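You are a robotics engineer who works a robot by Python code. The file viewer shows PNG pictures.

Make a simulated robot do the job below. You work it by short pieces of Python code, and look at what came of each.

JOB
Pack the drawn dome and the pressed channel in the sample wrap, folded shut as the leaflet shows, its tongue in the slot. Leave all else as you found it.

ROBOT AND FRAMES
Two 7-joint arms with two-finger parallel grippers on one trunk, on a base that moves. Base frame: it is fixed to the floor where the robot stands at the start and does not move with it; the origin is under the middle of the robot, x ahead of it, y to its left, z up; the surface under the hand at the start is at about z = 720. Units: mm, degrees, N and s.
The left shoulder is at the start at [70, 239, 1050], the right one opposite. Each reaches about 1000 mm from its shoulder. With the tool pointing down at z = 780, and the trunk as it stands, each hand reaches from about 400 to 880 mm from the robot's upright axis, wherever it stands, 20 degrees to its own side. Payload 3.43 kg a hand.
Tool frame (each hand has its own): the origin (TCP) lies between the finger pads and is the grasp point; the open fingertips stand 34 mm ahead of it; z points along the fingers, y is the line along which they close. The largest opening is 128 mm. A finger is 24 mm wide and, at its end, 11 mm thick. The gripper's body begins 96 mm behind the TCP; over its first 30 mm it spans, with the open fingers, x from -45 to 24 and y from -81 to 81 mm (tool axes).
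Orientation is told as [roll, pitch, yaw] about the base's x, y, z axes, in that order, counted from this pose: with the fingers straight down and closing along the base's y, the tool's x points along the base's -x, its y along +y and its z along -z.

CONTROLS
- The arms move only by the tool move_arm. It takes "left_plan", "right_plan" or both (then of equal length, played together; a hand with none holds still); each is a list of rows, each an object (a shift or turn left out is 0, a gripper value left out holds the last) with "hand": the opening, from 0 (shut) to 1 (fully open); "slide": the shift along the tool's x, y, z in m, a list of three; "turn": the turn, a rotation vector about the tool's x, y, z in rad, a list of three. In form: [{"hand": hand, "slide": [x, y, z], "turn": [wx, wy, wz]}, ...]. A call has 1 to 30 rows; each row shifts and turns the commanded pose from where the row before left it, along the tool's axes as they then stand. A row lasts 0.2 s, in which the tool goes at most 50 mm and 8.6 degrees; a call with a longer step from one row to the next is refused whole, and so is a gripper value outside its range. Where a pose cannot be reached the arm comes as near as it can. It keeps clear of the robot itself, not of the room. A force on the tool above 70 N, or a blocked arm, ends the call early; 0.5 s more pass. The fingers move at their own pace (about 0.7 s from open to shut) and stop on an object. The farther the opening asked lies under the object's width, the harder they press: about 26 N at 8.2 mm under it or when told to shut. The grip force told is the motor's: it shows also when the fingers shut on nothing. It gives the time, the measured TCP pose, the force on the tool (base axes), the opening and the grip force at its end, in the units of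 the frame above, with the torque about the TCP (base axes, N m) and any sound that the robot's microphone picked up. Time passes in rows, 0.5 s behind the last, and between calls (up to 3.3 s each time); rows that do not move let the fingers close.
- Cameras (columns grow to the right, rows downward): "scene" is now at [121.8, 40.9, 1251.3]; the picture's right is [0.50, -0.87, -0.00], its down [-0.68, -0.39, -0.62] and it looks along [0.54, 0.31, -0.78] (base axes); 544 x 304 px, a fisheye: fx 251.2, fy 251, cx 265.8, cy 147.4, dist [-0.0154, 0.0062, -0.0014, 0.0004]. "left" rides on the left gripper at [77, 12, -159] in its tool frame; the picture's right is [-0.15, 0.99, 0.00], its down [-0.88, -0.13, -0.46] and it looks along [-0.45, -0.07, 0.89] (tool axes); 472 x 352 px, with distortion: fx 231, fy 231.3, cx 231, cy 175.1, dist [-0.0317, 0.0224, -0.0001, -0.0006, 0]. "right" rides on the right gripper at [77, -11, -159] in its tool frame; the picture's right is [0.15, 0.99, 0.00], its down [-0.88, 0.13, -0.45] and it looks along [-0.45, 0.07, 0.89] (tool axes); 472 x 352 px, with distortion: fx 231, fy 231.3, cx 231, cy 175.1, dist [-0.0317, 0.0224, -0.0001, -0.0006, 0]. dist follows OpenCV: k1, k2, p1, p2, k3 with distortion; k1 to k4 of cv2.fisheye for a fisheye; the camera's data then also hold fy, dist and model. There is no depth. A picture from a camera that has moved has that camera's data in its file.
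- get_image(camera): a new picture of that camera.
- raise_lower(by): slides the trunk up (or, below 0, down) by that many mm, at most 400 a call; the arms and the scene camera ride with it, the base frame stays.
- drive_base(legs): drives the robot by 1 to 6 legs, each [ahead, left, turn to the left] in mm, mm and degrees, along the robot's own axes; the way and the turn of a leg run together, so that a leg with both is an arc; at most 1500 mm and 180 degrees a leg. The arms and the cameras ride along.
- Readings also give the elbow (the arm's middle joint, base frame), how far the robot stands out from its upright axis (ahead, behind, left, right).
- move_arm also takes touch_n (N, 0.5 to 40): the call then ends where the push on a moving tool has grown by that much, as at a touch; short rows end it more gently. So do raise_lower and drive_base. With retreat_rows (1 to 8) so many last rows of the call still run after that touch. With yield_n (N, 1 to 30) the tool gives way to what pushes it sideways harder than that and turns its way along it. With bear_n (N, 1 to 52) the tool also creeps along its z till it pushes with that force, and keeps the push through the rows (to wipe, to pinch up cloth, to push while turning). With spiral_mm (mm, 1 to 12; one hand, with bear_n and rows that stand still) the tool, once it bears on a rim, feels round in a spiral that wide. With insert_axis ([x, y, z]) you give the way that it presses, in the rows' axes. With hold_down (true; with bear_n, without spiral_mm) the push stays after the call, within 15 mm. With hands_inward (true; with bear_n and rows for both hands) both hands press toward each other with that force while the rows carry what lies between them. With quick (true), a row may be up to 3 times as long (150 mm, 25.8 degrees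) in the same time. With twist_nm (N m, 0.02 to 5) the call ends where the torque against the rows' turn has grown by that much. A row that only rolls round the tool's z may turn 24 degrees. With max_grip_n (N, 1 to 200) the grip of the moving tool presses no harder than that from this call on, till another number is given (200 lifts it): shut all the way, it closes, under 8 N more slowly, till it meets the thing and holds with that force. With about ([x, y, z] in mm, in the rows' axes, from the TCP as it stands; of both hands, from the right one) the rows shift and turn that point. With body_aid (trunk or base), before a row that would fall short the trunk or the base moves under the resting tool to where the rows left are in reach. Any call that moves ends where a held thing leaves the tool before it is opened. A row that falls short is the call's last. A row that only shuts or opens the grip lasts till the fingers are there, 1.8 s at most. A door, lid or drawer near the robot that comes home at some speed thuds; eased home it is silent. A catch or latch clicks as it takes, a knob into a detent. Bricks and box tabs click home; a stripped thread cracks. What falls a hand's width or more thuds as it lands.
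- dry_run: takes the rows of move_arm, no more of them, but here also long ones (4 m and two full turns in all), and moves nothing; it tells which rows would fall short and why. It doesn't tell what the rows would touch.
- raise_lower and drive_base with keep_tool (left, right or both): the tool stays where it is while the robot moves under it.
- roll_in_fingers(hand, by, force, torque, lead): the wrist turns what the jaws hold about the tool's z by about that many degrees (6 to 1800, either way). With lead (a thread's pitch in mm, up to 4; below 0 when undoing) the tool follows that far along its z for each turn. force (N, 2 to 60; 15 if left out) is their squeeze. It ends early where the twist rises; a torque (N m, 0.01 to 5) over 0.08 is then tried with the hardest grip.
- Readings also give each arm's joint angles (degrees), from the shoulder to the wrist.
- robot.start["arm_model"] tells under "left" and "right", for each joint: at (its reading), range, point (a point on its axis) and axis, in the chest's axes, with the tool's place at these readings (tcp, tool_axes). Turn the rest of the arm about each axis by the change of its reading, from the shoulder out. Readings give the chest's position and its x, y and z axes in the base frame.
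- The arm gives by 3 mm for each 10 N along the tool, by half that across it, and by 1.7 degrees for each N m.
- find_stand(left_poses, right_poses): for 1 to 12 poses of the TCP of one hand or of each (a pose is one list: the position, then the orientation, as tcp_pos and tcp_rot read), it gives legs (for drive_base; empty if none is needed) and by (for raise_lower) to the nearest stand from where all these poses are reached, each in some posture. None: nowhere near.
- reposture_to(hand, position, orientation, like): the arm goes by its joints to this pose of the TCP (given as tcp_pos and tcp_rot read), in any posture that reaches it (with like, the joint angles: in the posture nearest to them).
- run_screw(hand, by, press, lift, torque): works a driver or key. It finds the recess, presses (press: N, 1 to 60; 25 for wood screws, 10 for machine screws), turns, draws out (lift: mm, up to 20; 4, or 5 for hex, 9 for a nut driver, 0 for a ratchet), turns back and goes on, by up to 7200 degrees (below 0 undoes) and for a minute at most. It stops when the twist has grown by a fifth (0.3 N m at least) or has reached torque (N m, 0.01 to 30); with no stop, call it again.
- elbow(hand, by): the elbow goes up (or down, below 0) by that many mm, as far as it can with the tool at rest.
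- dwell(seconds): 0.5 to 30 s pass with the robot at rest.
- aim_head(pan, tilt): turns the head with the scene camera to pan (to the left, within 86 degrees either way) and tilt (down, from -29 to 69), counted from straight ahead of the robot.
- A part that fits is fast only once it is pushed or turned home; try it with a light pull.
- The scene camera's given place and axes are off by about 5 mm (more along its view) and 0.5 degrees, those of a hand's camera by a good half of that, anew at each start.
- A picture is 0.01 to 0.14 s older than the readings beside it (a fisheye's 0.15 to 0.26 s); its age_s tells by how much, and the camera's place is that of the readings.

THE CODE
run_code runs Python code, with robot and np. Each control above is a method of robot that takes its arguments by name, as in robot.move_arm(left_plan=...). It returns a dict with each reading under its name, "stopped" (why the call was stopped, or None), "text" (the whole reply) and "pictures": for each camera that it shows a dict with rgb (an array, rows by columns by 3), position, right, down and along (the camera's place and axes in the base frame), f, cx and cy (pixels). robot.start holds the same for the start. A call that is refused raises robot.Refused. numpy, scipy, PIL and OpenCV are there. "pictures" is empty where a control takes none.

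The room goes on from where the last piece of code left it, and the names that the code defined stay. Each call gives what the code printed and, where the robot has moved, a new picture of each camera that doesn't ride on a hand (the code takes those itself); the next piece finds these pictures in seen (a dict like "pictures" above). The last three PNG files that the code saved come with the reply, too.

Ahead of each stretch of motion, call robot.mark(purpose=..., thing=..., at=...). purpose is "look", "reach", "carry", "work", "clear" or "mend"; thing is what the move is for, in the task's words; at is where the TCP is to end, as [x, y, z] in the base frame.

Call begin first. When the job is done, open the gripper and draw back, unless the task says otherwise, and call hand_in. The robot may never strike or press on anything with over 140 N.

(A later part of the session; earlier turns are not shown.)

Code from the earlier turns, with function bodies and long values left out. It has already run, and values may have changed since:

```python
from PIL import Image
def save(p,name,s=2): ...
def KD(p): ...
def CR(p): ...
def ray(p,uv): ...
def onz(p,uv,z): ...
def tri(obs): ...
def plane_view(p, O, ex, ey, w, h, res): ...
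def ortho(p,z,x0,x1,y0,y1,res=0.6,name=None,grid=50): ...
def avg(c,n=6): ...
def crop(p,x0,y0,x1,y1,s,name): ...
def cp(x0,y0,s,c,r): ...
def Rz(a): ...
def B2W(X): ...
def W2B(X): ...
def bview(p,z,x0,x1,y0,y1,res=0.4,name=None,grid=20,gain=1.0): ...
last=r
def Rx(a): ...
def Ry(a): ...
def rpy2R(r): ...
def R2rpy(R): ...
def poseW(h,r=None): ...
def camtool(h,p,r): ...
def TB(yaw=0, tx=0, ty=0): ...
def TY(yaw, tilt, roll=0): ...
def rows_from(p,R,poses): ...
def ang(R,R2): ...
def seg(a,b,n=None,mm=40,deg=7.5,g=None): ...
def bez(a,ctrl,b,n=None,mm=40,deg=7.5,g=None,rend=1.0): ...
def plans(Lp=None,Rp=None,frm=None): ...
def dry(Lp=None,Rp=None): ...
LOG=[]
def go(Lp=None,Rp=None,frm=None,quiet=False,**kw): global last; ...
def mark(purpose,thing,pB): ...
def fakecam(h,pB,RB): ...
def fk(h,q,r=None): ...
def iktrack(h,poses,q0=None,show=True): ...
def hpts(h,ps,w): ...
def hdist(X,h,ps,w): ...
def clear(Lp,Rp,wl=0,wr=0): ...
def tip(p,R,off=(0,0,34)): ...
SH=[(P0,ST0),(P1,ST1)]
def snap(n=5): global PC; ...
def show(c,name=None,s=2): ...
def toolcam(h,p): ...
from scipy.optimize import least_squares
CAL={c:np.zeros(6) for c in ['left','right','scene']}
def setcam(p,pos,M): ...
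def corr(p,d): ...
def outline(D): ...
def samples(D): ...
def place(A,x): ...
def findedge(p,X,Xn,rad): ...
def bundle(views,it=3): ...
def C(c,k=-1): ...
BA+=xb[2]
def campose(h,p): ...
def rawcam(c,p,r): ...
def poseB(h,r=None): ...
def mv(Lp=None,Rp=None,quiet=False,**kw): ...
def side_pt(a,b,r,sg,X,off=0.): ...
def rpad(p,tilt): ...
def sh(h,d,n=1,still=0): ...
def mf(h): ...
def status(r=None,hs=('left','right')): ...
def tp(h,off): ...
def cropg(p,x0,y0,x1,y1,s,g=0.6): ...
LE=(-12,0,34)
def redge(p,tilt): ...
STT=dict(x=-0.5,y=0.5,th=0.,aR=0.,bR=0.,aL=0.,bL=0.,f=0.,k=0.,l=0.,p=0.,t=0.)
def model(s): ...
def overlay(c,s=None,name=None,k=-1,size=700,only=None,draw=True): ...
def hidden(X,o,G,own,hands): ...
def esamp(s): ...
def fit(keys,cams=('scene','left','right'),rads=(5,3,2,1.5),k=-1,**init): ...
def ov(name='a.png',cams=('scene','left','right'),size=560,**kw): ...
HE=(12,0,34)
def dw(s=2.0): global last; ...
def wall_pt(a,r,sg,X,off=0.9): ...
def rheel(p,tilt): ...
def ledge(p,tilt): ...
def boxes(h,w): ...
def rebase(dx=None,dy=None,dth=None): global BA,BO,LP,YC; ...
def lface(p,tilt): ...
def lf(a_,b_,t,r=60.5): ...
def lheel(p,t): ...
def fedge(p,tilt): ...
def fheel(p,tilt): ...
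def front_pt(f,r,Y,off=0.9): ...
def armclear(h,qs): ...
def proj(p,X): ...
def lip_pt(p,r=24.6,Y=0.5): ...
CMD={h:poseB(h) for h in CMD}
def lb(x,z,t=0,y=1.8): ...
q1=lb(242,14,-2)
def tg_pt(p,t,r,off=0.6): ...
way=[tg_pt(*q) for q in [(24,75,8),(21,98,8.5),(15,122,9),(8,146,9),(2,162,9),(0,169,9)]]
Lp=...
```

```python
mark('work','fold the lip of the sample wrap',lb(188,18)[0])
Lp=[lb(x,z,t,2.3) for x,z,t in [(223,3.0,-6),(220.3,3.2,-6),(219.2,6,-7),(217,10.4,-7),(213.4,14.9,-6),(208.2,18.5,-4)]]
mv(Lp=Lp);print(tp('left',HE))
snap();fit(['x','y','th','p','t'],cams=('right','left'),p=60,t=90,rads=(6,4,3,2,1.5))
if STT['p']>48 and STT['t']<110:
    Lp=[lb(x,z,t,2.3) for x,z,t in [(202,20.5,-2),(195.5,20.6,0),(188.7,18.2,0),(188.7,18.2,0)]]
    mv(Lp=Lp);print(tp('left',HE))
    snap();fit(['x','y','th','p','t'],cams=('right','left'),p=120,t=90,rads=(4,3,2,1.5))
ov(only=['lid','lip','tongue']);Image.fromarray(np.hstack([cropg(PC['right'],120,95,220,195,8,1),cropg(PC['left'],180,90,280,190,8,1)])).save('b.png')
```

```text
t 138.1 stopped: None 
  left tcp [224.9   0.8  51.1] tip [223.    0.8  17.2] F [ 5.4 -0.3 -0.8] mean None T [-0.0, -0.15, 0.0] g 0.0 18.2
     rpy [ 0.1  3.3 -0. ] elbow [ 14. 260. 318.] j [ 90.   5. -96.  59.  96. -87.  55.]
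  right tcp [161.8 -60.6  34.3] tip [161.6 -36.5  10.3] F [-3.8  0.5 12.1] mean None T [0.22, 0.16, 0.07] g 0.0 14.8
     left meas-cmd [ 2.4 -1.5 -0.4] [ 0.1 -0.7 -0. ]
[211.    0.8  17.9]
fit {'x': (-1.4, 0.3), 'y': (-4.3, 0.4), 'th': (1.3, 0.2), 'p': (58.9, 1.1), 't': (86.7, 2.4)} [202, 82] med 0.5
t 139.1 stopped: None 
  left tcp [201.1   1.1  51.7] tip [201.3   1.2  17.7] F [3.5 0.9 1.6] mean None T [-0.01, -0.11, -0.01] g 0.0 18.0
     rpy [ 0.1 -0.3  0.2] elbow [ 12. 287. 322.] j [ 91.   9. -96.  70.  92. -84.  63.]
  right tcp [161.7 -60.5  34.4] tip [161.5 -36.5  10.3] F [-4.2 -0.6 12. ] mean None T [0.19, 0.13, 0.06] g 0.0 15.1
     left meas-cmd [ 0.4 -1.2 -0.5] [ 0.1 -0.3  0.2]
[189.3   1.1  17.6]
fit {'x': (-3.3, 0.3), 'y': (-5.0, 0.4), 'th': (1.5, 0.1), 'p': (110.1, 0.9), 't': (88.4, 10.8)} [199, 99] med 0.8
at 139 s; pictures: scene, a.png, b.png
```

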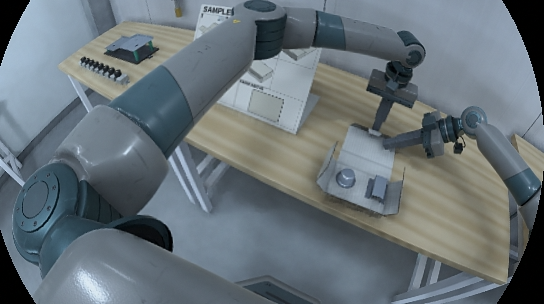

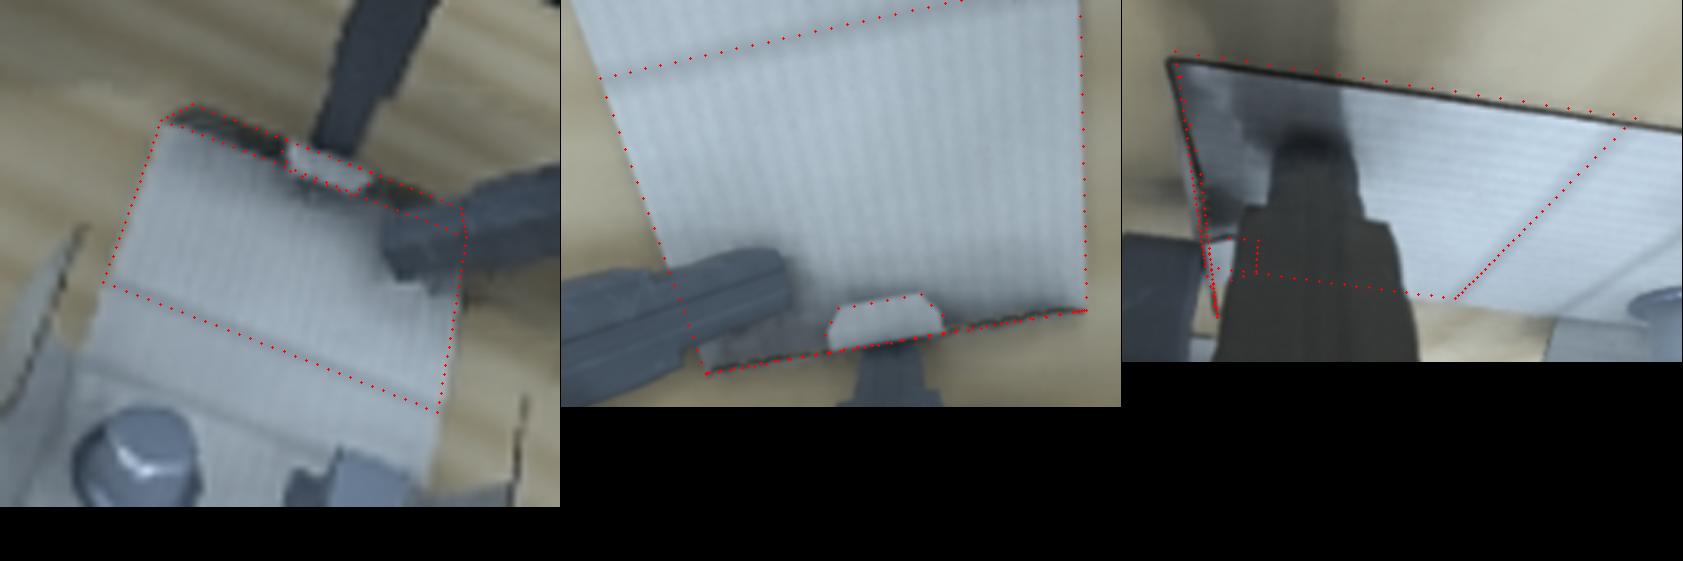

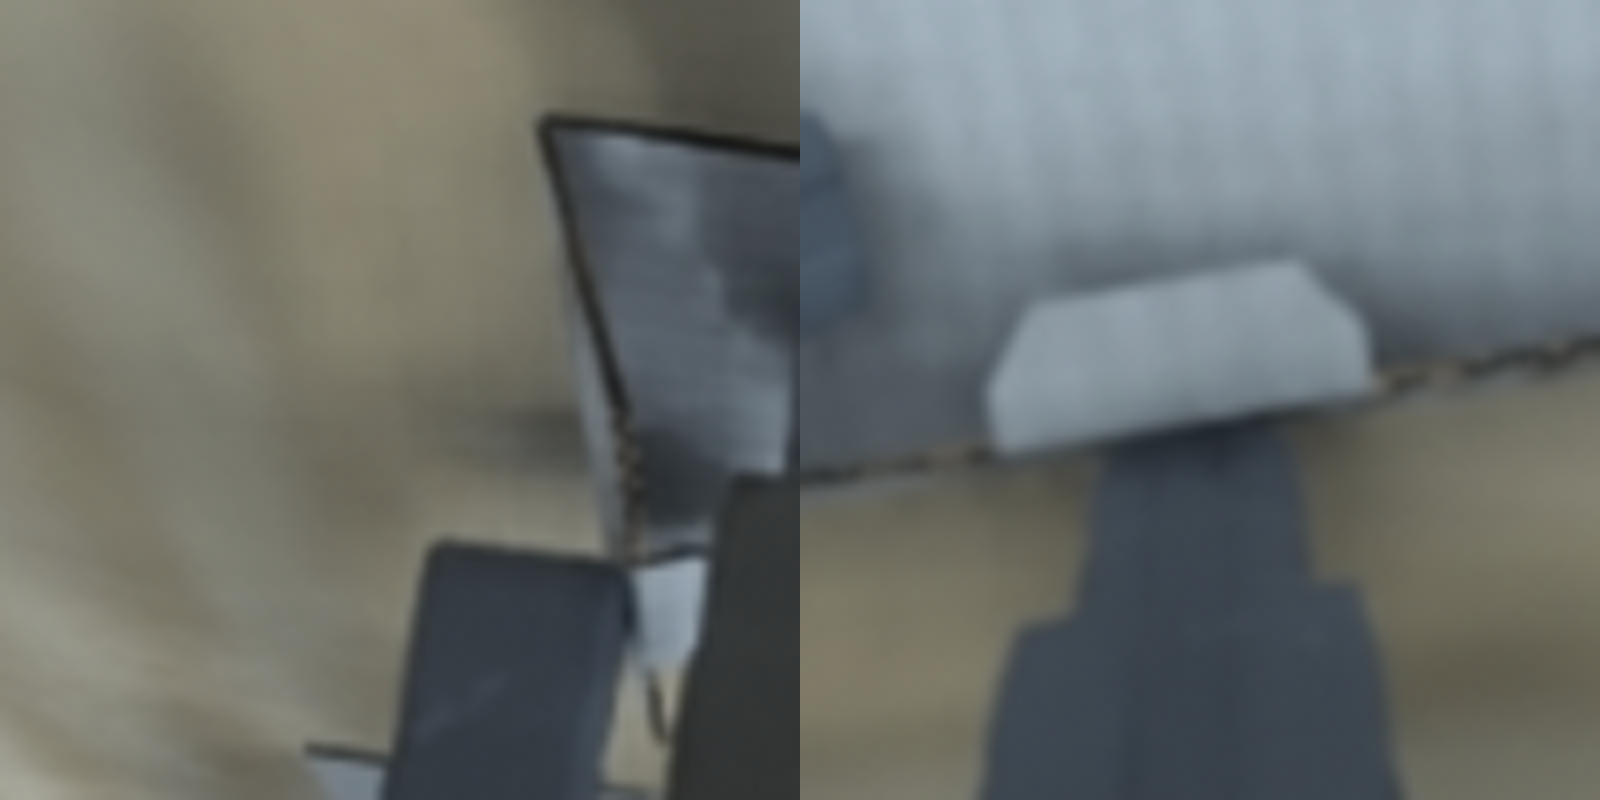

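```python
mv(Lp=[lb(x,z,t,2.3) for x,z,t in [(185.3,16.6,1),(185.3,16.6,1),(195,18,-1),(205,15,-4),(211,11.5,-6)]])
snap();fit(['x','y','th','p','t'],cams=('right','left'),p=60,t=88,rads=(5,3,2,1.5));s1=dict(STT)
fit(['x','y','th','aL','aR','bL','bR','f'],cams=('scene',),rads=(3,2,1.5));ov()
print(model(s1)['lid'],model(STT)['lid'])
```

```text
t 140.7 stopped: None 
  left tcp [226.2   1.4  43.7] tip [222.7   1.3   9.9] F [-0.3 -0.4  0.3] mean None T [0.0, 0.0, -0.03] g 0.0 18.4
     rpy [-0.2  5.9  0. ] elbow [ 17. 245. 307.] j [ 89.   4. -95.  54.  97. -89.  52.]
  right tcp [161.8 -60.5  34.4] tip [161.6 -36.5  10.3] F [-4.1  0.5 12. ] mean None T [0.22, 0.14, 0.07] g 0.0 14.9
     left meas-cmd [-0.2 -0.9 -0.3] [-0.2 -0.1  0. ]
fit {'x': (-1.5, 0.3), 'y': (-4.4, 0.5), 'th': (1.4, 0.2), 'p': (63.8, 1.0), 't': (86.0, 2.6)} [208, 94] med 0.64
fit {'x': (1.7, 0.4), 'y': (-6.3, 0.4), 'th': (1.7, 0.2), 'aL': (45.2, 2.1), 'aR': (51.2, 2.3), 'bL': (57.1, 3.1), 'bR': (59.1, 3.2), 'f': (59.1, 0.7)} [415] med 0.2
[[ 91.6  73.9   1. ]
 [195.5  76.5   1. ]
 [199.3 -75.5   1. ]
 [ 95.4 -78.1   1. ]] [[ 94.4  72.5   1. ]
 [198.3  75.6   1. ]
 [202.8 -76.4   1. ]
 [ 98.9 -79.4   1. ]]
at 141 s; pictures: scene, a.png
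```

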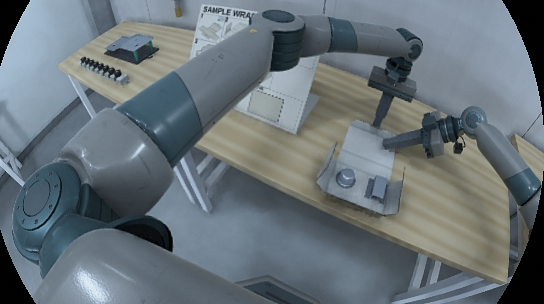

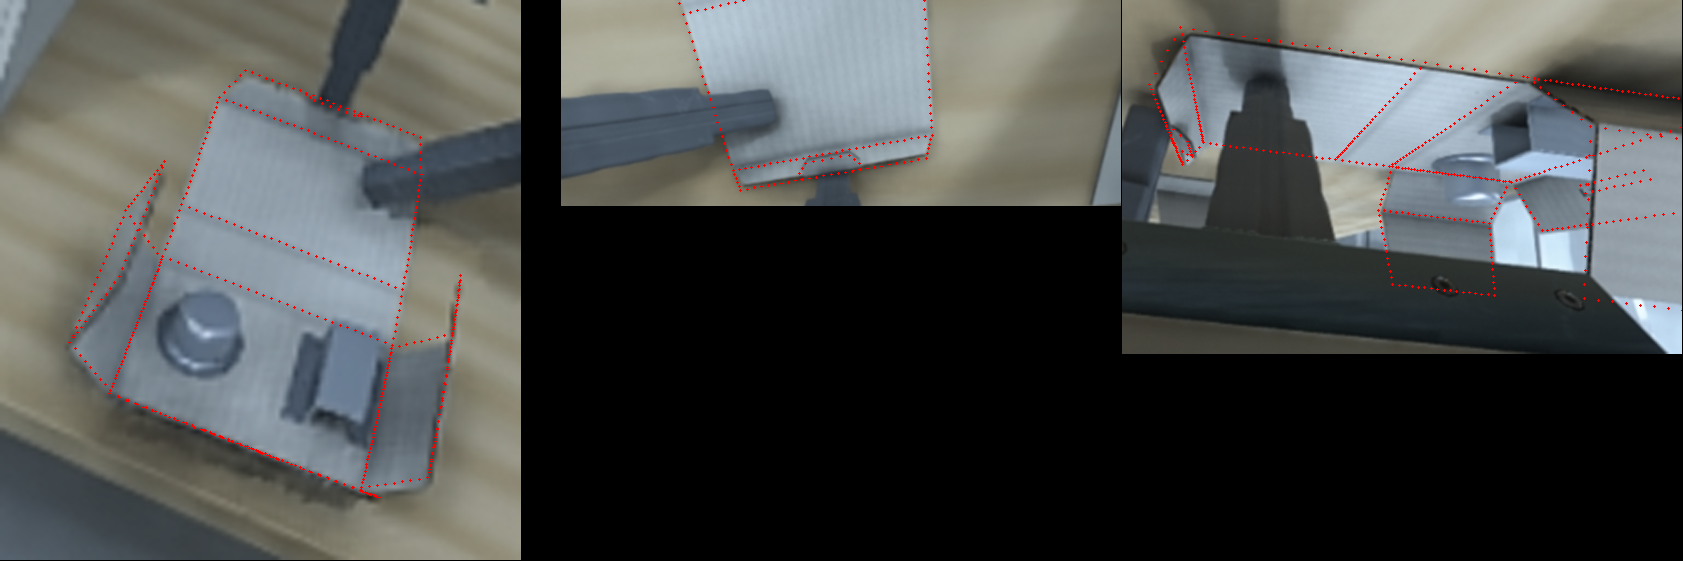

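```python
STT.update(x=-1.5,y=-4.6,th=1.5);rebase()
bview(C('scene'),2,-90,90,-120,120,0.3,'b.png',grid=10)
rh=rheel([-34,-1,2],35)
a=CMD['right'];up_=(a[0]+[0,2,18],a[1])
Rp=[up_]+bez(up_,[up_[0]+[-40,35,40],rh[0]+[20,0,60],rh[0]+[0,0,50]],rh,n=9)
for q in Rp: print((q[0]+q[1]@HE).round(),end=' ')
Rp+=seg(rh,(rh[0]+[0,0,-7],rh[1]),n=3)
def chain_pt(k,l,p=None,r=0,off=0.6):
    d=np.radians(k);o=np.array([51+STT['x'],0.8])+44*np.array([np.cos(d),np.sin(d)]);d+=np.radians(l)
    if p is not None: o=o+104*np.array([np.cos(d),np.sin(d)]);d+=np.radians(p)
    return o+r*np.array([np.cos(d),np.sin(d)])+off*np.array([np.sin(d),-np.cos(d)])
def panel_pts(s,names):
    G=model(s);o=[]
    for n in names:
        Q=G[n];h=len(Q)//2;A,B_,C_,D_=Q[0],Q[h-1],Q[h],Q[-1]
        o+=[(A*(1-u)+B_*u)*(1-v)+(D_*(1-u)+C_*u)*v for u in np.linspace(0,1,12) for v in np.linspace(0,1,21)]
    return np.array(o)
X=panel_pts(STT,['flapR','flapL','front']);print('\nright to flaps',min(hdist(X,'right',q,0) for q in Rp))
dry(Rp=Rp)
```

```text
[162. -45.  14.] [142. -34.  27.] [119. -25.  37.] [ 94. -18.  43.] [ 69. -13.  48.] [43. -8. 51.] [16. -5. 50.] [-10.  -2.  45.] [-30.  -1.  28.] [-34.  -1.   2.] 
right to flaps 5.928867867233208
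every row is in reach
at 141 s; pictures: scene, b.png
```

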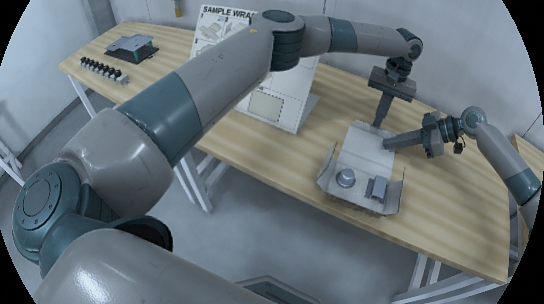

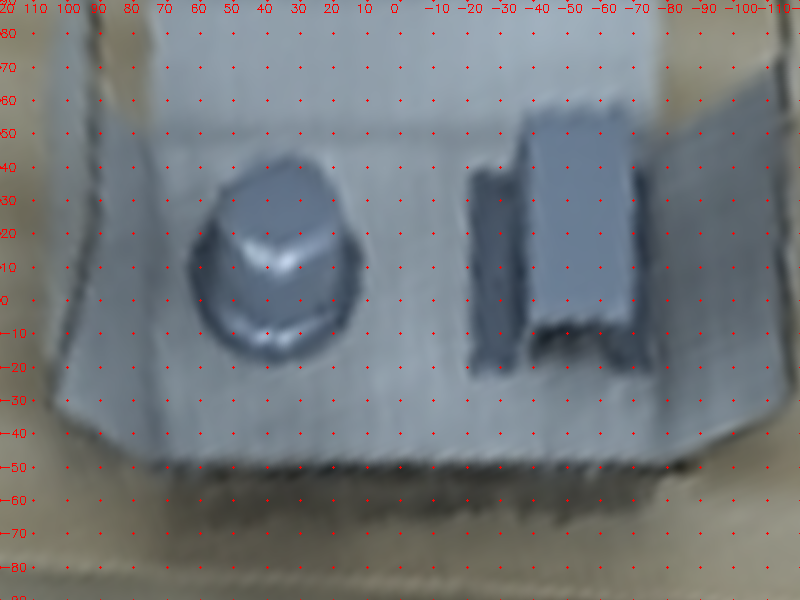

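```python
mark('work','hold the sample wrap down',rh[0])
mv(Rp=Rp+[Rp[-1]]*2);print(tp('right',HE))
def lc(k,l,p,r,t,comp=0.,y=0.5,dz=0.5):
    q=chain_pt(k,l,p,r);d=np.radians(k+l if p is not None else k);q=q-comp*np.array([np.cos(d),np.sin(d)]);return lb(q[0],q[1]+dz,t,y)
Lp=[lb(204,10.5,-5,0.5)]+[lc(0,l,90,10,t,c) for l,t,c in [(0,-4,1),(3,-4,1.3),(8,-3,1.3),(15,-2,1.3),(24,-1,1.3),(35,0,1.3),(47,0,1.3)]]
mark('work','fold the lid of the sample wrap',lc(0,120,90,10,0)[0])
mv(Lp=Lp);print(tp('left',HE))
snap();fit(['k','l','p'],cams=('scene','left'),k=2,l=45,p=90,rads=(6,4,3,2,1.5));ov()
```

```text
t 143.8 stopped: None 
  left tcp [229.2   0.   42.7] tip [225.8   0.1   8.9] F [-0.8 -0.6  0.2] mean [0.02, 0.33, -0.38] T [-0.03, 0.02, -0.01] g 0.0 18.1
  right tcp [-33.6 -10.   36.8] tip [-33.3   9.6   9. ] F [ 0.2 -1.2 19.2] mean [-0.33, -0.97, 18.42] T [0.15, 0.01, 0.01] g 0.0 14.9
     rpy [ -0.8 -35.2  90.5] elbow [-115. -474.  246.] j [ 78.  42. -91. 127.  81. -53.  -9.]
     right meas-cmd [0.4 0.7 7.1] [ 0.2 -0.6  0.1]
[-33.2  -0.2   2.1]
t 146.0 stopped: None 
  left tcp [170.    1.1 115.9] tip [170.2   1.2  81.9] F [ 2.4 -0.1  2.4] mean None T [-0.04, -0.05, 0.0] g 0.0 18.6
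     rpy [ 0.1 -0.2  0.2] elbow [ 23. 305. 362.] j [ 96.  11. -94.  79.  96. -88.  71.]
  right tcp [-33.9  -9.9  36.7] tip [-33.7   9.7   9. ] F [-0.9 -1.9 18.8] mean None T [0.18, -0.03, 0.01] g 0.0 15.2
     left meas-cmd [-0.1  0.6 -1.8] [ 0.1 -0.2  0.2]
[158.2   1.1  81.8]
fit {'k': (39.0, 45.9), 'l': (21.7, 24.5), 'p': (83.4, 22.7)} [86, 4] med 0.63
at 146 s; pictures: scene, a.png
```

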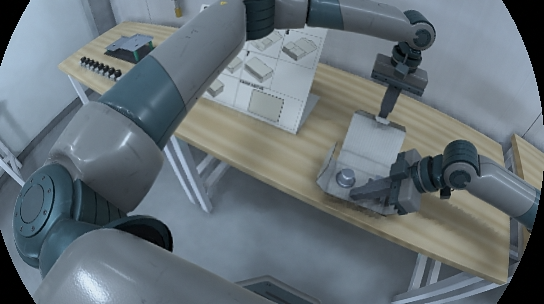

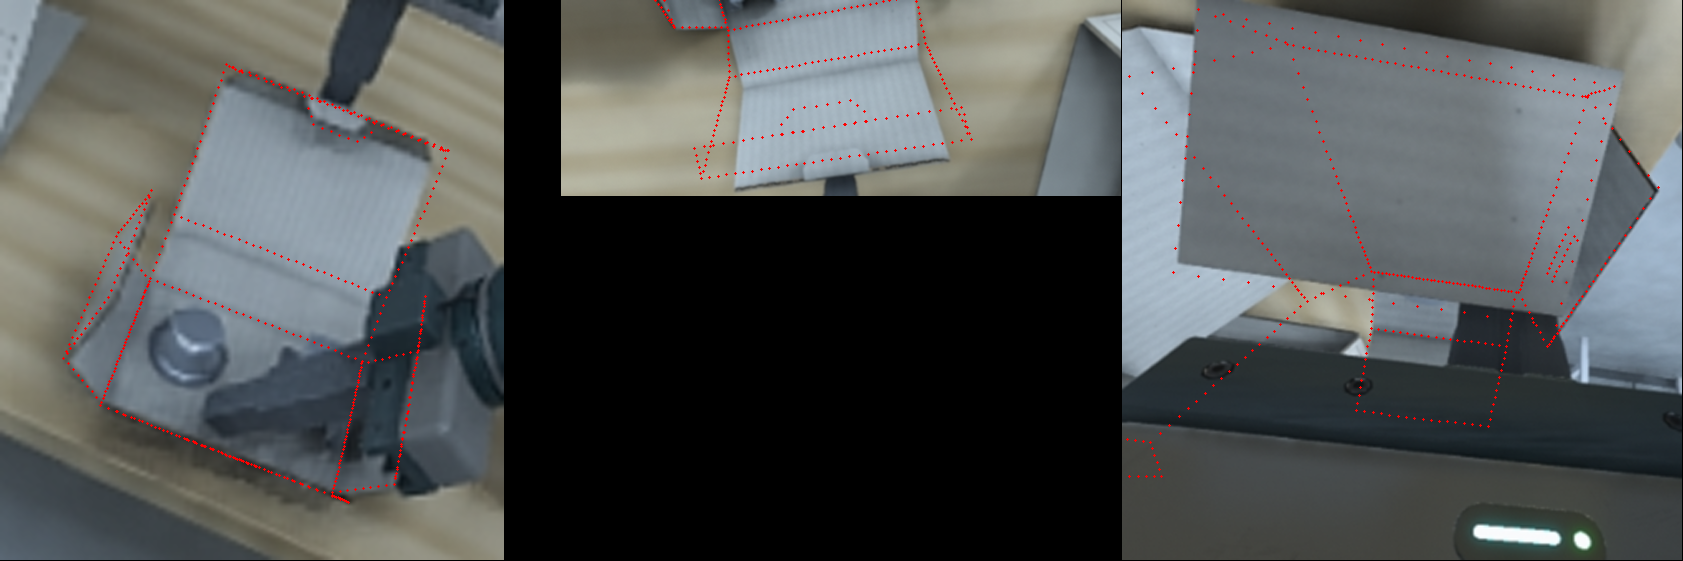

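```python
STT.update(k=0,l=45,p=90)
def clickfit(keys,obs,k=-1):
    def res(v):
        G=model(dict(STT,**dict(zip(keys,v))));return np.concatenate([proj(C(c,k),B2W(G[n][i]))[0]-uv for c,n,i,uv in obs])
    r=least_squares(res,[STT[q] for q in keys]);STT.update(zip(keys,r.x));print(dict(zip(keys,r.x.round(1))),r.fun)
for l0 in (38,42,46):
    fit(['l','p'],cams=('scene','left','right'),k=0,l=l0,p=85,rads=(3,2,1.5))
save(PC['left'],'left.png');ov()
```

```text
fit {'l': (35.9, 4.9), 'p': (85.0, 10.0)} [58, 19, 26] med 0.84
fit {'l': (43.0, 1.5), 'p': (89.9, 4.4)} [60, 19, 28] med 0.79
fit {'l': (43.7, 1.4), 'p': (85.3, 5.5)} [60, 19, 28] med 0.84
at 146 s; pictures: left.png, a.png
```

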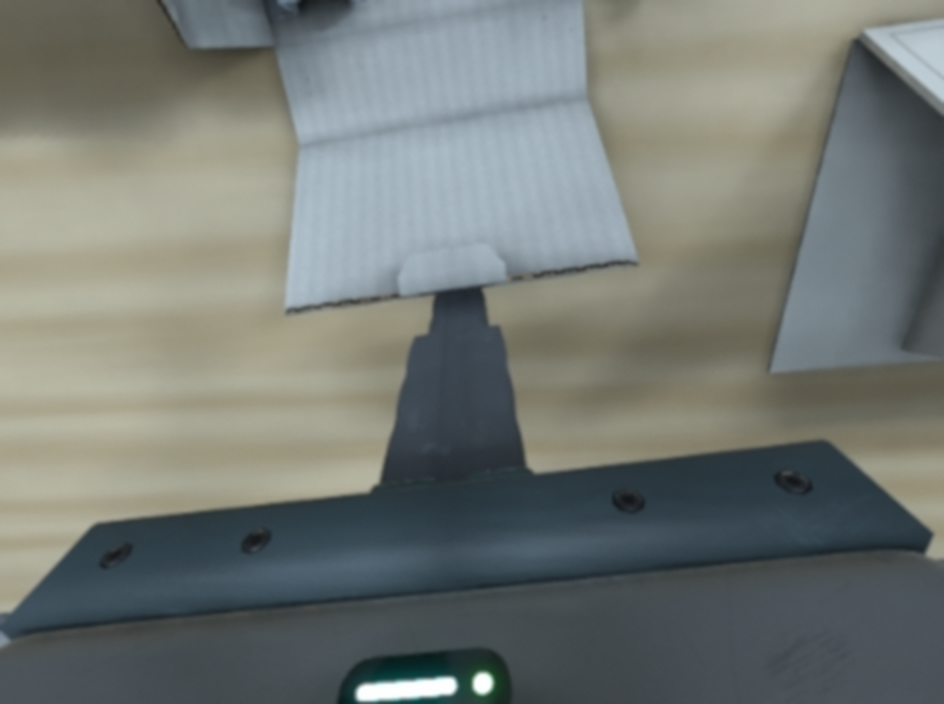

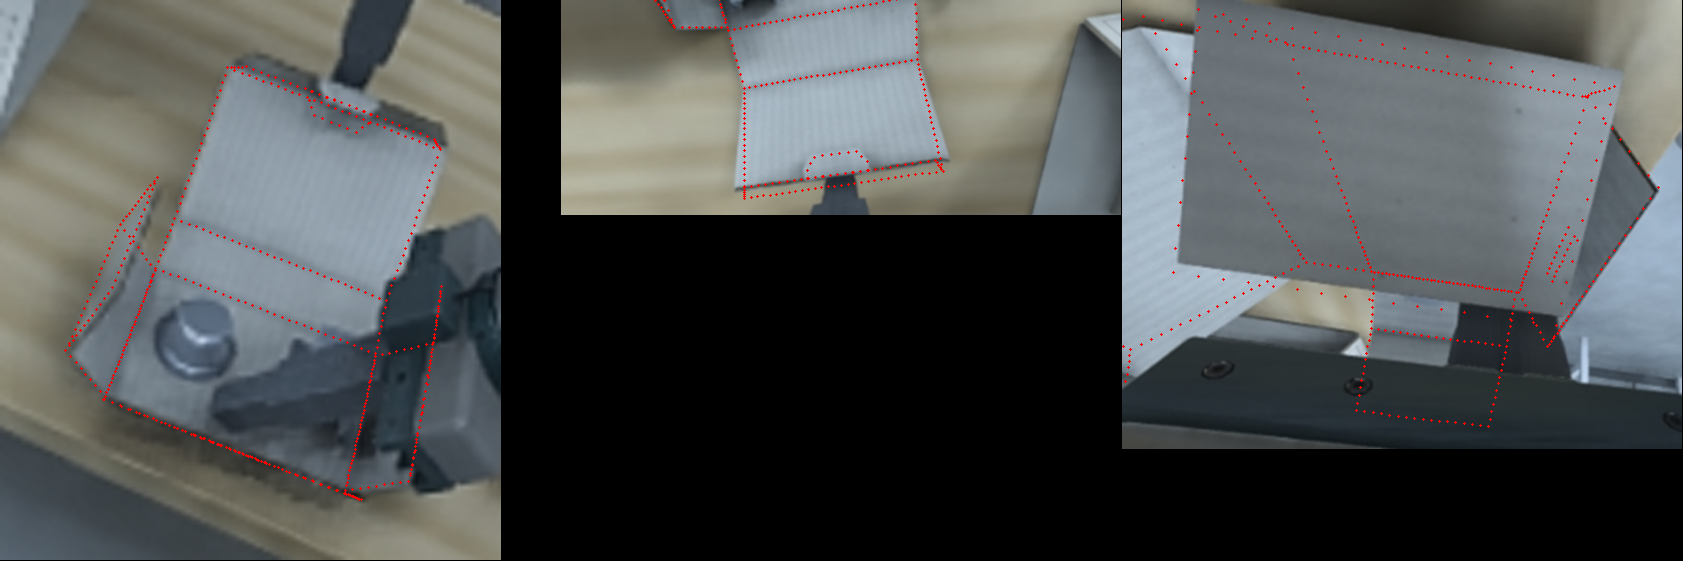

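```python
SOFF=Rz(BA)@np.array([-3.0,1.4,0])
def C(c,k=-1):
    q=corr(SH[k][0][c],CAL[c])
    if c=='scene': q['position']=q['position']+SOFF
    return q
fit(['k','l','p'],cams=('scene','left','right'),k=0,l=49,p=88,rads=(2,1.5))
Lp=[lc(0,l,90,10,t,c,dz=1.5) for l,t,c in [(60,0,1.5),(74,0,1.8),(88,0,2.2)]]
for l in (100,111,122,122):
    q=chain_pt(0,l,None,102.6);Lp.append(lb(q[0]-10,q[1]+1.5,0,0.5))
clear(Lp,[poseB('right')],0,0);print(min(hdist(panel_pts(dict(STT,k=0,l=l,p=64),['lid','lip']),'right',poseB('right'),0) for l in (100,110,122)))
mv(Lp=Lp);print(tp('left',HE))
snap();fit(['k','l','p'],cams=('scene','left','right'),k=0,l=121,p=64,rads=(4,3,2,1.5));ov()
```

```text
fit {'k': (5.8, 2.5), 'l': (28.1, 7.6), 'p': (106.4, 8.8)} [76, 19, 26] med 0.7
min clearance hand-hand, L-leaflet, R-leaflet, L z, R z: [ 12.8 133.2 214.8  89.6   1.9]
12.115011041606731
t 148.0 stopped: None 
  left tcp [ 42.6   1.  122.9] tip [42.7  1.  88.9] F [ 0.3 -0.   0.6] mean None T [-0.0, -0.01, -0.01] g 0.0 18.5
     rpy [ 0.  -0.1  0.2] elbow [ 17. 339. 378.] j [ 98.  15. -94. 104.  97. -86.  92.]
  right tcp [-33.7 -10.2  35.5] tip [-33.5   9.5   7.8] F [-0.7  0.8 17.9] mean None T [0.19, 0.02, -0.01] g 0.0 15.0
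     left meas-cmd [-0.5  0.5 -0.8] [ 0.  -0.1  0.2]
[30.7  1.  88.9]
fit {'k': (12.6, 3.7), 'l': (114.9, 3.4), 'p': (72.1, 7.2)} [69, 41, 26] med 0.77
at 148 s; pictures: scene, a.png
```

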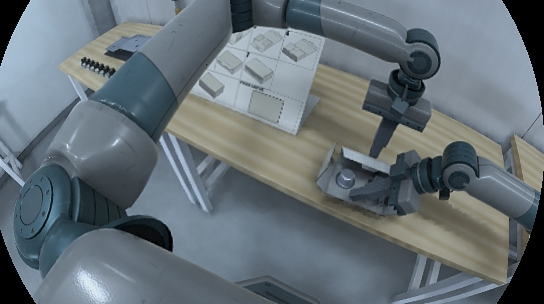

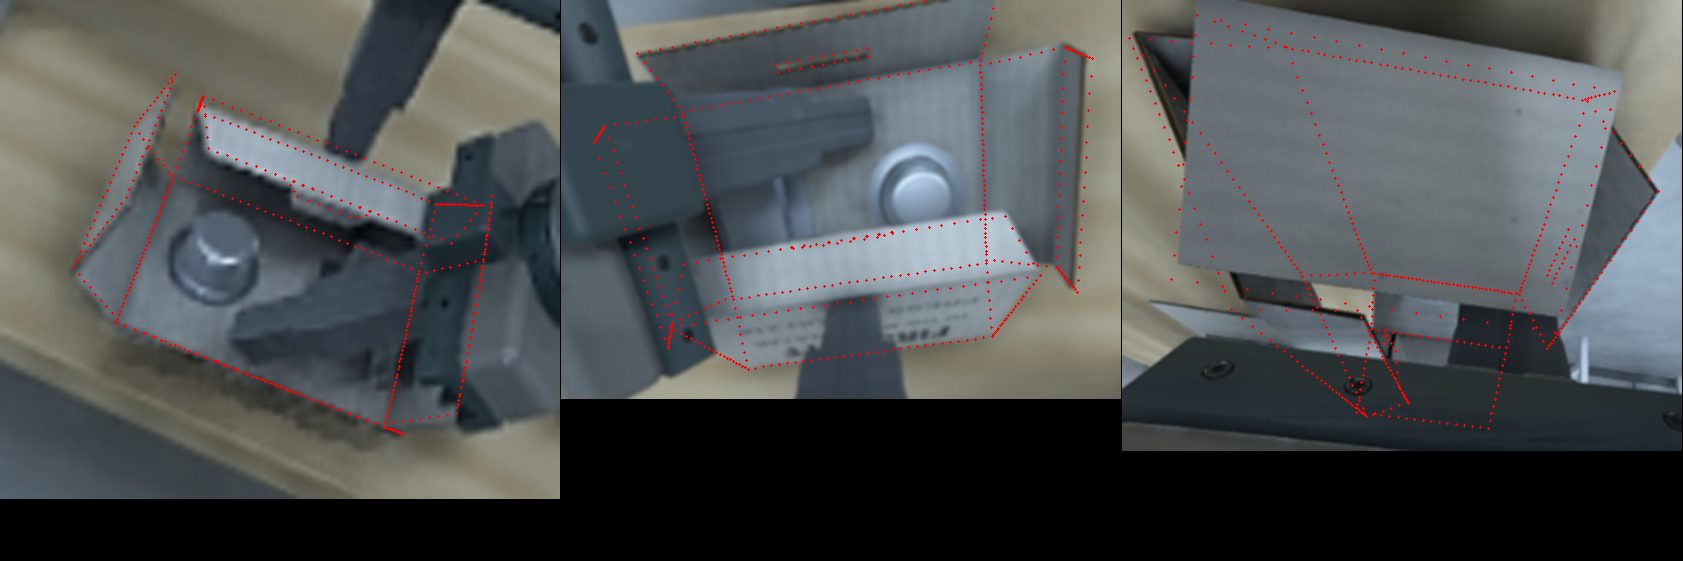

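```python
fit(['k','l','p'],cams=('scene','left'),k=10,l=120,p=64,rads=(3,2,1.5))
def rf(p,t,roll=0,off=HE,yaw=0): return tip(p,Rx(roll)@TY(yaw,t),off)
keyR=[rf([-34,0,2],38),rf([-36,-25,80],58,-12),rf([-38,0,38],62),rf([-78,0,14],45,off=LE),rf([-52,0,14],30,off=LE),rf([-54,0,20],5,off=LE)]
keyL=[lb(96,0,-4),lb(52,36,-10),lb(100,40,-30),lb(72,45,-38),lb(36,46,0)]
real=last
def virt(ah,le,tu,dz=0):
    r=dict(real);x,y,h=real['robot x, y, heading'];o=np.array([x,y,0]);d=Rz(h+tu/2)@np.array([ah,le,0])
    r['chest position']=o+d+Rz(tu)@(np.array(real['chest position'])-o)+[0,0,dz];r['chest axes']=np.array(real['chest axes'])@Rz(tu).T;return r
for cand in [(-60,0,-15),(-70,40,-20),(-90,0,-20),(-100,0,0)]:
    print(cand);last=virt(*cand)
    try:
        iktrack('right',[poseB('right',real) if False else CMD['right']]+keyR);armclear('left',iktrack('left',[CMD['left']]+keyL))
    finally: last=real
```

```text
fit {'k': (16.1, 5.5), 'l': (117.8, 4.7), 'p': (61.4, 11.6)} [32, 5] med 0.59
(-60, 0, -15)
right err 0.0 0.0 q [ 78.  21. -90. 102.  96. -58. -32.] elbow [-212. -433.  238.] wrist [ -34. -146.  223.]
right err 0.0 0.0 q [  69.    7.  -88.  124.   33. -103.   88.] elbow [-183. -334.  167.] wrist [-191.   -0.  222.]
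right err 0.0 0.0 q [  81.    3. -101.  134.   22. -115.   96.] elbow [-151. -313.  252.] wrist [-259.    7.  230.]
right err 0.0 0.0 q [  75.    4. -107.  133.    8. -109.  104.] elbow [-166. -320.  202.] wrist [-271.   -0.  175.]
right err 0.0 0.0 q [  71.    5. -100.  135.   25. -110.  103.] elbow [-175. -322.  177.] wrist [-277.   -0.  196.]
right err 0.0 0.0 q [  73.    6.  -89.  125.   45. -102.   94.] elbow [-171. -335.  199.] wrist [-197.   -0.  242.]
right err 0.0 0.0 q [  75.    4.  -80.  108.   73. -103.   82.] elbow [-162. -323.  217.] wrist [-90.  -0. 288.]
left err 0.0 0.0 q [ 98.  33. -95. 105.  96. -87.  90.] elbow [ 13. 337. 373.] wrist [ 43.   0. 360.]
left err 0.0 0.0 q [ 90.  30. -98.  89.  94. -83.  76.] elbow [ 18. 318. 317.] wrist [127.   2. 269.]
left err 0.0 0.0 q [ 91.  31. -96.  92. 101. -87.  79.] elbow [ 17. 325. 330.] wrist [111.   2. 300.]
left err 0.0 0.0 q [  87.   21.  -94.   57.  115. -102.   55.] elbow [ 21. 253. 301.] wrist [245.   2. 268.]
left err 0.0 0.0 q [  85.   21.  -93.   55.  120. -106.   56.] elbow [ 21. 249. 289.] wrist [248.   2. 250.]
left err 0.0 0.0 q [ 95.  33. -98. 105.  93. -83.  90.] elbow [ 15. 336. 353.] wrist [ 48.   2. 316.]
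left arm axis to leaflet [206. 138. 153. 103. 100. 189.]
(-70, 40, -20)
right err 0.0 0.0 q [ 78.  19. -89.  98. 100. -60. -40.] elbow [-249. -407.  238.] wrist [ -34. -146.  223.]
right err 0.0 0.0 q [ 70.   8. -89. 123.  34. -97.  84.] elbow [-222. -334.  177.] wrist [-191.   -0.  222.]
right err 0.0 0.0 q [  77.    6.  -98.  134.   17. -110.   86.] elbow [-202. -327.  225.] wrist [-259.    7.  230.]
right err 0.0 0.0 q [  70.    9. -102.  133.    4. -103.   94.] elbow [-224. -335.  172.] wrist [-271.   -0.  175.]
right err 0.0 0.0 q [  68.    9.  -97.  136.   22. -106.   93.] elbow [-230. -332.  156.] wrist [-277.   -0.  196.]
right err 0.0 0.0 q [  71.    8.  -86.  125.   44. -101.   86.] elbow [-219. -332.  183.] wrist [-197.   -0.  242.]
right err 0.0 0.0 q [  74.    4.  -78.  107.   72. -104.   75.] elbow [-199. -310.  208.] wrist [-90.  -0. 288.]
left err 0.0 0.0 q [ 98.  34. -96. 105.  96. -87.  94.] elbow [ 34. 338. 373.] wrist [ 43.   0. 360.]
left err 0.0 0.0 q [ 90.  32. -98.  89.  94. -82.  80.] elbow [ 38. 324. 317.] wrist [127.   2. 269.]
left err 0.0 0.0 q [ 91.  33. -96.  92. 101. -86.  82.] elbow [ 37. 331. 330.] wrist [111.   2. 300.]
left err 0.0 0.0 q [  87.   24.  -93.   58.  116. -101.   59.] elbow [ 38. 267. 300.] wrist [245.   2. 268.]
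left err 0.0 0.0 q [  85.   24.  -92.   57.  121. -105.   59.] elbow [ 36. 263. 288.] wrist [248.   2. 250.]
left err 0.0 0.0 q [ 95.  34. -99. 104.  93. -83.  93.] elbow [ 36. 338. 353.] wrist [ 48.   2. 316.]
left arm axis to leaflet [195. 129. 144.  93.  89. 179.]
(-90, 0, -20)
right err 0.0 0.0 q [ 78.  13. -89.  92. 100. -61. -41.] elbow [-252. -404.  236.] wrist [ -34. -146.  223.]
right err 0.0 0.0 q [ 72.   3. -90. 116.  35. -95.  85.] elbow [-230. -334.  189.] wrist [-191.   -0.  222.]
right err 0.0 0.0 q [  79.    2.  -98.  127.   19. -107.   87.] elbow [-214. -328.  238.] wrist [-259.    7.  230.]
right err 0.0 0.0 q [  72.    3. -102.  127.    6. -100.   95.] elbow [-232. -336.  185.] wrist [-271.   -0.  175.]
right err 0.0 0.0 q [  70.    4.  -97.  129.   24. -103.   94.] elbow [-238. -335.  169.] wrist [-277.   -0.  196.]
right err 0.0 0.0 q [ 72.   3. -87. 118.  45. -98.  85.] elbow [-228. -333.  193.] wrist [-197.   -0.  242.]
right err 0.0 0.0 q [  75.   -1.  -79.   99.   72. -102.   73.] elbow [-212. -307.  217.] wrist [-90.  -0. 288.]
left err 0.0 0.0 q [ 98.  38. -96. 103.  96. -88.  88.] elbow [  1. 336. 371.] wrist [ 43.   0. 360.]
left err 0.0 0.0 q [ 90.  35. -98.  86.  94. -83.  74.] elbow [  7. 314. 317.] wrist [127.   2. 269.]
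left err 0.0 0.0 q [ 91.  36. -96.  90. 101. -87.  77.] elbow [  6. 322. 330.] wrist [111.   2. 300.]
left err 0.0 0.0 q [  87.   25.  -94.   53.  115. -103.   52.] elbow [  9. 242. 302.] wrist [245.   2. 268.]
left err 0.0 0.0 q [  85.   25.  -93.   52.  120. -107.   53.] elbow [  9. 237. 290.] wrist [248.   2. 250.]
left err 0.0 0.0 q [ 95.  38. -99. 103.  93. -84.  88.] elbow [  3. 335. 352.] wrist [ 48.   2. 316.]
left arm axis to leaflet [211. 143. 159. 112. 108. 195.]
(-100, 0, 0)
right err 0.0 0.0 q [ 78.  37. -89. 108.  94. -55. -28.] elbow [-192. -444.  248.] wrist [ -34. -146.  223.]
right err 0.0 0.0 q [  68.   20.  -85.  128.   33. -105.   93.] elbow [-155. -333.  173.] wrist [-191.   -0.  222.]
right err 0.0 0.0 q [  89.   14. -108.  137.   29. -115.  109.] elbow [-114. -289.  305.] wrist [-259.    7.  230.]
right err 0.0 0.0 q [  82.   14. -113.  136.   13. -112.  117.] elbow [-120. -292.  255.] wrist [-271.   -0.  175.]
right err 0.0 0.0 q [  79.   15. -106.  138.   29. -109.  117.] elbow [-126. -300.  233.] wrist [-277.   -0.  196.]
right err 0.0 0.0 q [ 82.  20. -97. 129.  50. -96. 106.] elbow [-130. -331.  263.] wrist [-197.   -0.  242.]
right err 0.0 0.0 q [ 84.  21. -89. 113.  80. -91.  89.] elbow [-129. -336.  282.] wrist [-90.  -0. 288.]
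left err 0.0 0.0 q [ 96.  12. -94.  83.  97. -88.  74.] elbow [-79. 316. 369.] wrist [ 43.   0. 360.]
left err 0.0 0.0 q [ 88.   6. -96.  61.  95. -85.  58.] elbow [-76. 270. 307.] wrist [127.   2. 269.]
left err 0.0 0.0 q [ 90.   7. -94.  66. 101. -91.  62.] elbow [-75. 283. 322.] wrist [111.   2. 300.]
left err 62.5 2.2 q [  86.   -1.  -90.   36.  107. -111.   44.] elbow [-81. 221. 291.] wrist [196.  28. 268.]
left err 187.5 6.3 q [ 108.    5. -118.   69.  153.  -92.   51.] elbow [-91. 273. 440.] wrist [105.  10. 356.]
left err 0.0 0.0 q [ 114.    2. -132.   82.  125.  -58.   64.] elbow [-106.  254.  481.] wrist [ 48.   2. 316.]
left arm axis to leaflet [244. 177. 191. 145. 221. 253.]
at 148 s; pictures: none, as the robot has not moved
```

```python
mark('reach','sample wrap (stand for closing it)',poseB('right')[0])
before={h:poseB(h) for h in CMD}
last=robot.drive_base(legs=[[-90,0,-20]],keep_tool='both');LOG.append(last);status();print(last['robot x, y, heading'])
for h in CMD: print(poseB(h)[0]-before[h][0])
snap();fit(['x','y','th','k','l','p','f'],cams=('scene','left'),rads=(4,3,2,1.5));ov()
```

```text
t 151.5 stopped: None 
  left tcp [ 39.8  -1.5 121.9] tip [39.7 -1.5 87.9] F [0.6 0.2 0.8] mean None T [0.01, -0.04, -0.05] g 0.0 18.4
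     rpy [-0.   0.  -0.3] elbow [  2. 338. 372.] j [ 98.  38. -96. 104.  96. -88.  89.]
  right tcp [-37.4 -13.5  36.5] tip [-37.2   6.    8.6] F [-2.7 -5.3 18.4] mean None T [-0.0, 0.11, -0.03] g 0.0 15.1
     rpy [ -0.2 -34.9  89.6] elbow [-250. -407.  239.] j [ 78.  14. -88.  94.  99. -61. -39.]
[-235.4, 43.0, -2.4]
[-2.9 -2.5 -1. ]
[-3.7 -3.3  1. ]
fit {'x': (-4.4, 0.3), 'y': (-5.7, 0.2), 'th': (-0.0, 0.2), 'k': (13.9, 1.5), 'l': (114.2, 1.4), 'p': (79.9, 2.7), 'f': (61.4, 0.6)} [190, 197] med 0.34
at 152 s; pictures: scene, a.png
```

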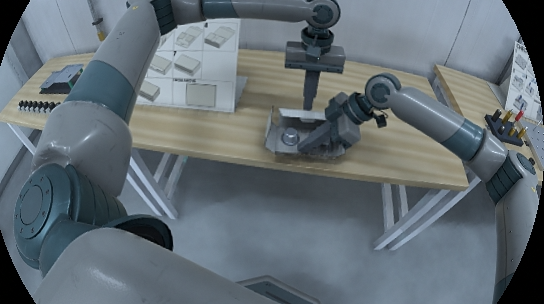

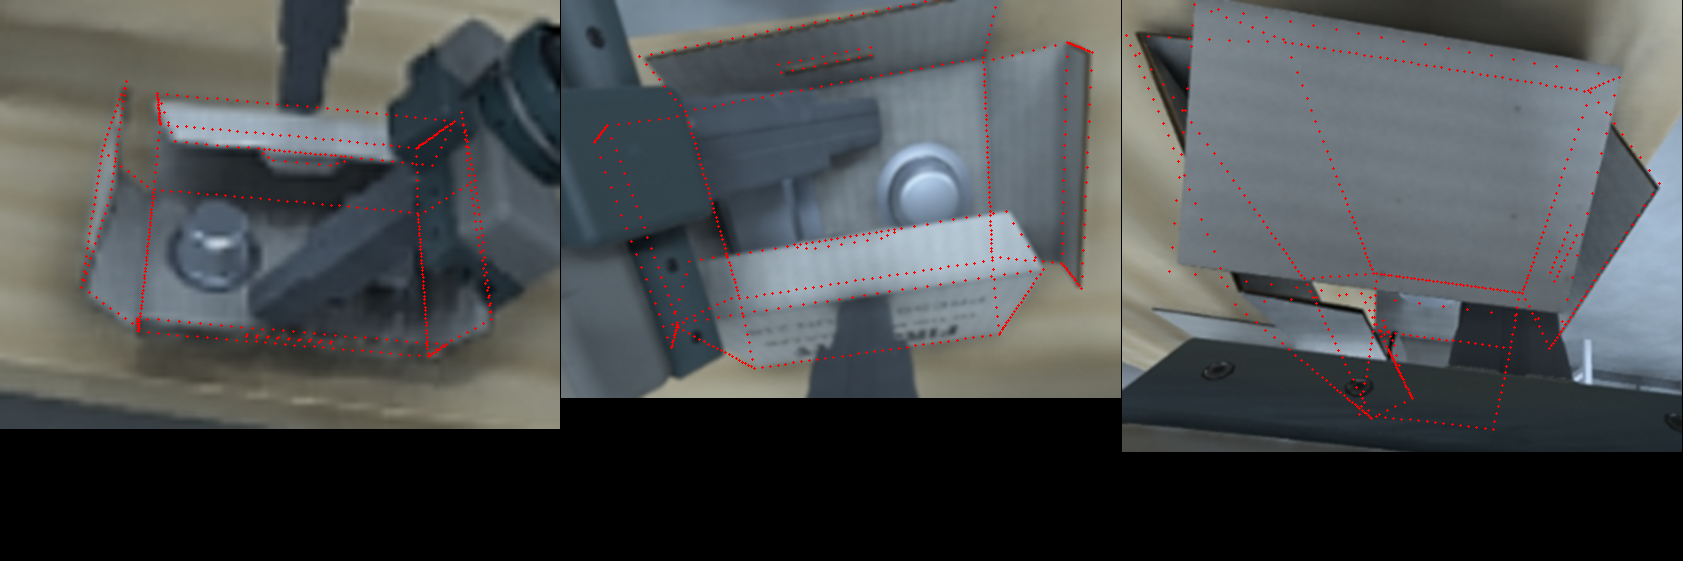

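```python
CMD['left']=poseB('left');m=poseB('right');CMD['right']=(m[0]+[-1.5,-3,-7],m[1])
STT.update(x=-4.2,y=-5.3,th=0,p=64);rebase()
a=CMD['right'];h0=a[0]+a[1]@HE;print(h0)
Rp=[]
for u in np.arange(1,13)/12:
    Rp.append(rf(h0+(np.array([-31,-2,-1.5])-h0)*np.array([u,u,min(1,u*4)]),35-u,yaw=90*(1-u)))
Rp+=[rf([-31,-2,z],34) for z in (-4,-6)]
Lp=[lb(x,z,t,0) for x,z,t in [(45,88,0),(62,83,-1),(78,72,-2),(90,58,-3),(98,42,-4),(101,26,-4),(102,12,-4),(102,5,-3)]]
Lp=[CMD['left']]*2+Lp
clear(Lp,Rp,0,0);dry(Lp,Rp)
X=panel_pts(STT,['flapR','flapL','front']);print('right to flaps',min(hdist(X,'right',q,0) for q in Rp))
```

```text
[-34.5  -1.5  -5.2]
min clearance hand-hand, L-leaflet, R-leaflet, L z, R z: [ 26.1 140.6 221.9   3.7  -6. ]
every row is in reach
right to flaps 5.810454883782025
at 152 s; pictures: scene
```

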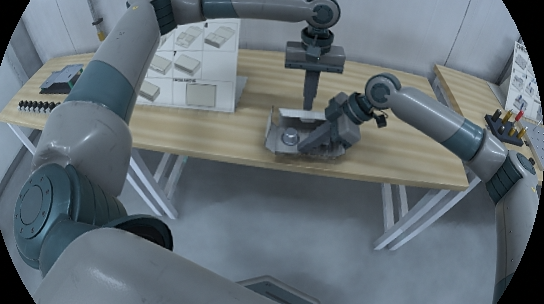

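```python
mark('reach','back wall of the sample wrap',lb(96,0,-3,0)[0])
mv(Lp,Rp+[Rp[-1]]*2);print(tp('left',HE),tp('right',HE))
snap();fit(['x','y','th','k','l','p','f','aL','aR','bL','bR'],k=2,l=85,p=64,rads=(4,3,2,1.5));ov();save(PC['right'],'right.png');save(PC['left'],'left.png')
```

```text
t 155.5 stopped: None 
  left tcp [116.1  -0.2  38.2] tip [114.2  -0.4   4.2] F [ 0.2 -0.6 -0.1] mean [-0.16, -0.07, 0.17] T [0.01, -0.01, 0.03] g 0.0 18.5
     rpy [-0.3  3.2 -0. ] elbow [ 12. 318. 322.] j [ 90.  35. -98.  88.  94. -83.  76.]
  right tcp [-37.4   2.2  36.6] tip [-18.2   2.2   8.5] F [-1.   0.5  2.8] mean [-0.3, -0.13, 2.6] T [-0.02, -0.02, -0.01] g 0.0 15.5
     rpy [ -0.  -34.2   0. ] elbow [-221. -329.  212.] j [ 75.   3. -90. 115.  42. -93.  85.]
     left meas-cmd [ 0.3 -0.2 -0.2] [-0.3  0.2  0. ]
     right meas-cmd [2.7 4.2 7.7] [-0.  -0.2  0. ]
[102.2  -0.4   4.9] [-28.2   2.2   1.7]
fit {'x': (-0.8, 2.1), 'y': (-5.2, 1.5), 'th': (-1.7, 1.1), 'k': (11.8, 5.5), 'l': (86.2, 5.1), 'p': (63.5, 10.1), 'f': (61.4, 10.0), 'aL': (51.1, 2.8), 'aR': (51.0, 10.0), 'bL': (45.1, 4.3), 'bR': (66.6, 14.0)} [66, 6] med 0.26
at 155 s; pictures: scene, a.png, right.png, left.png
```

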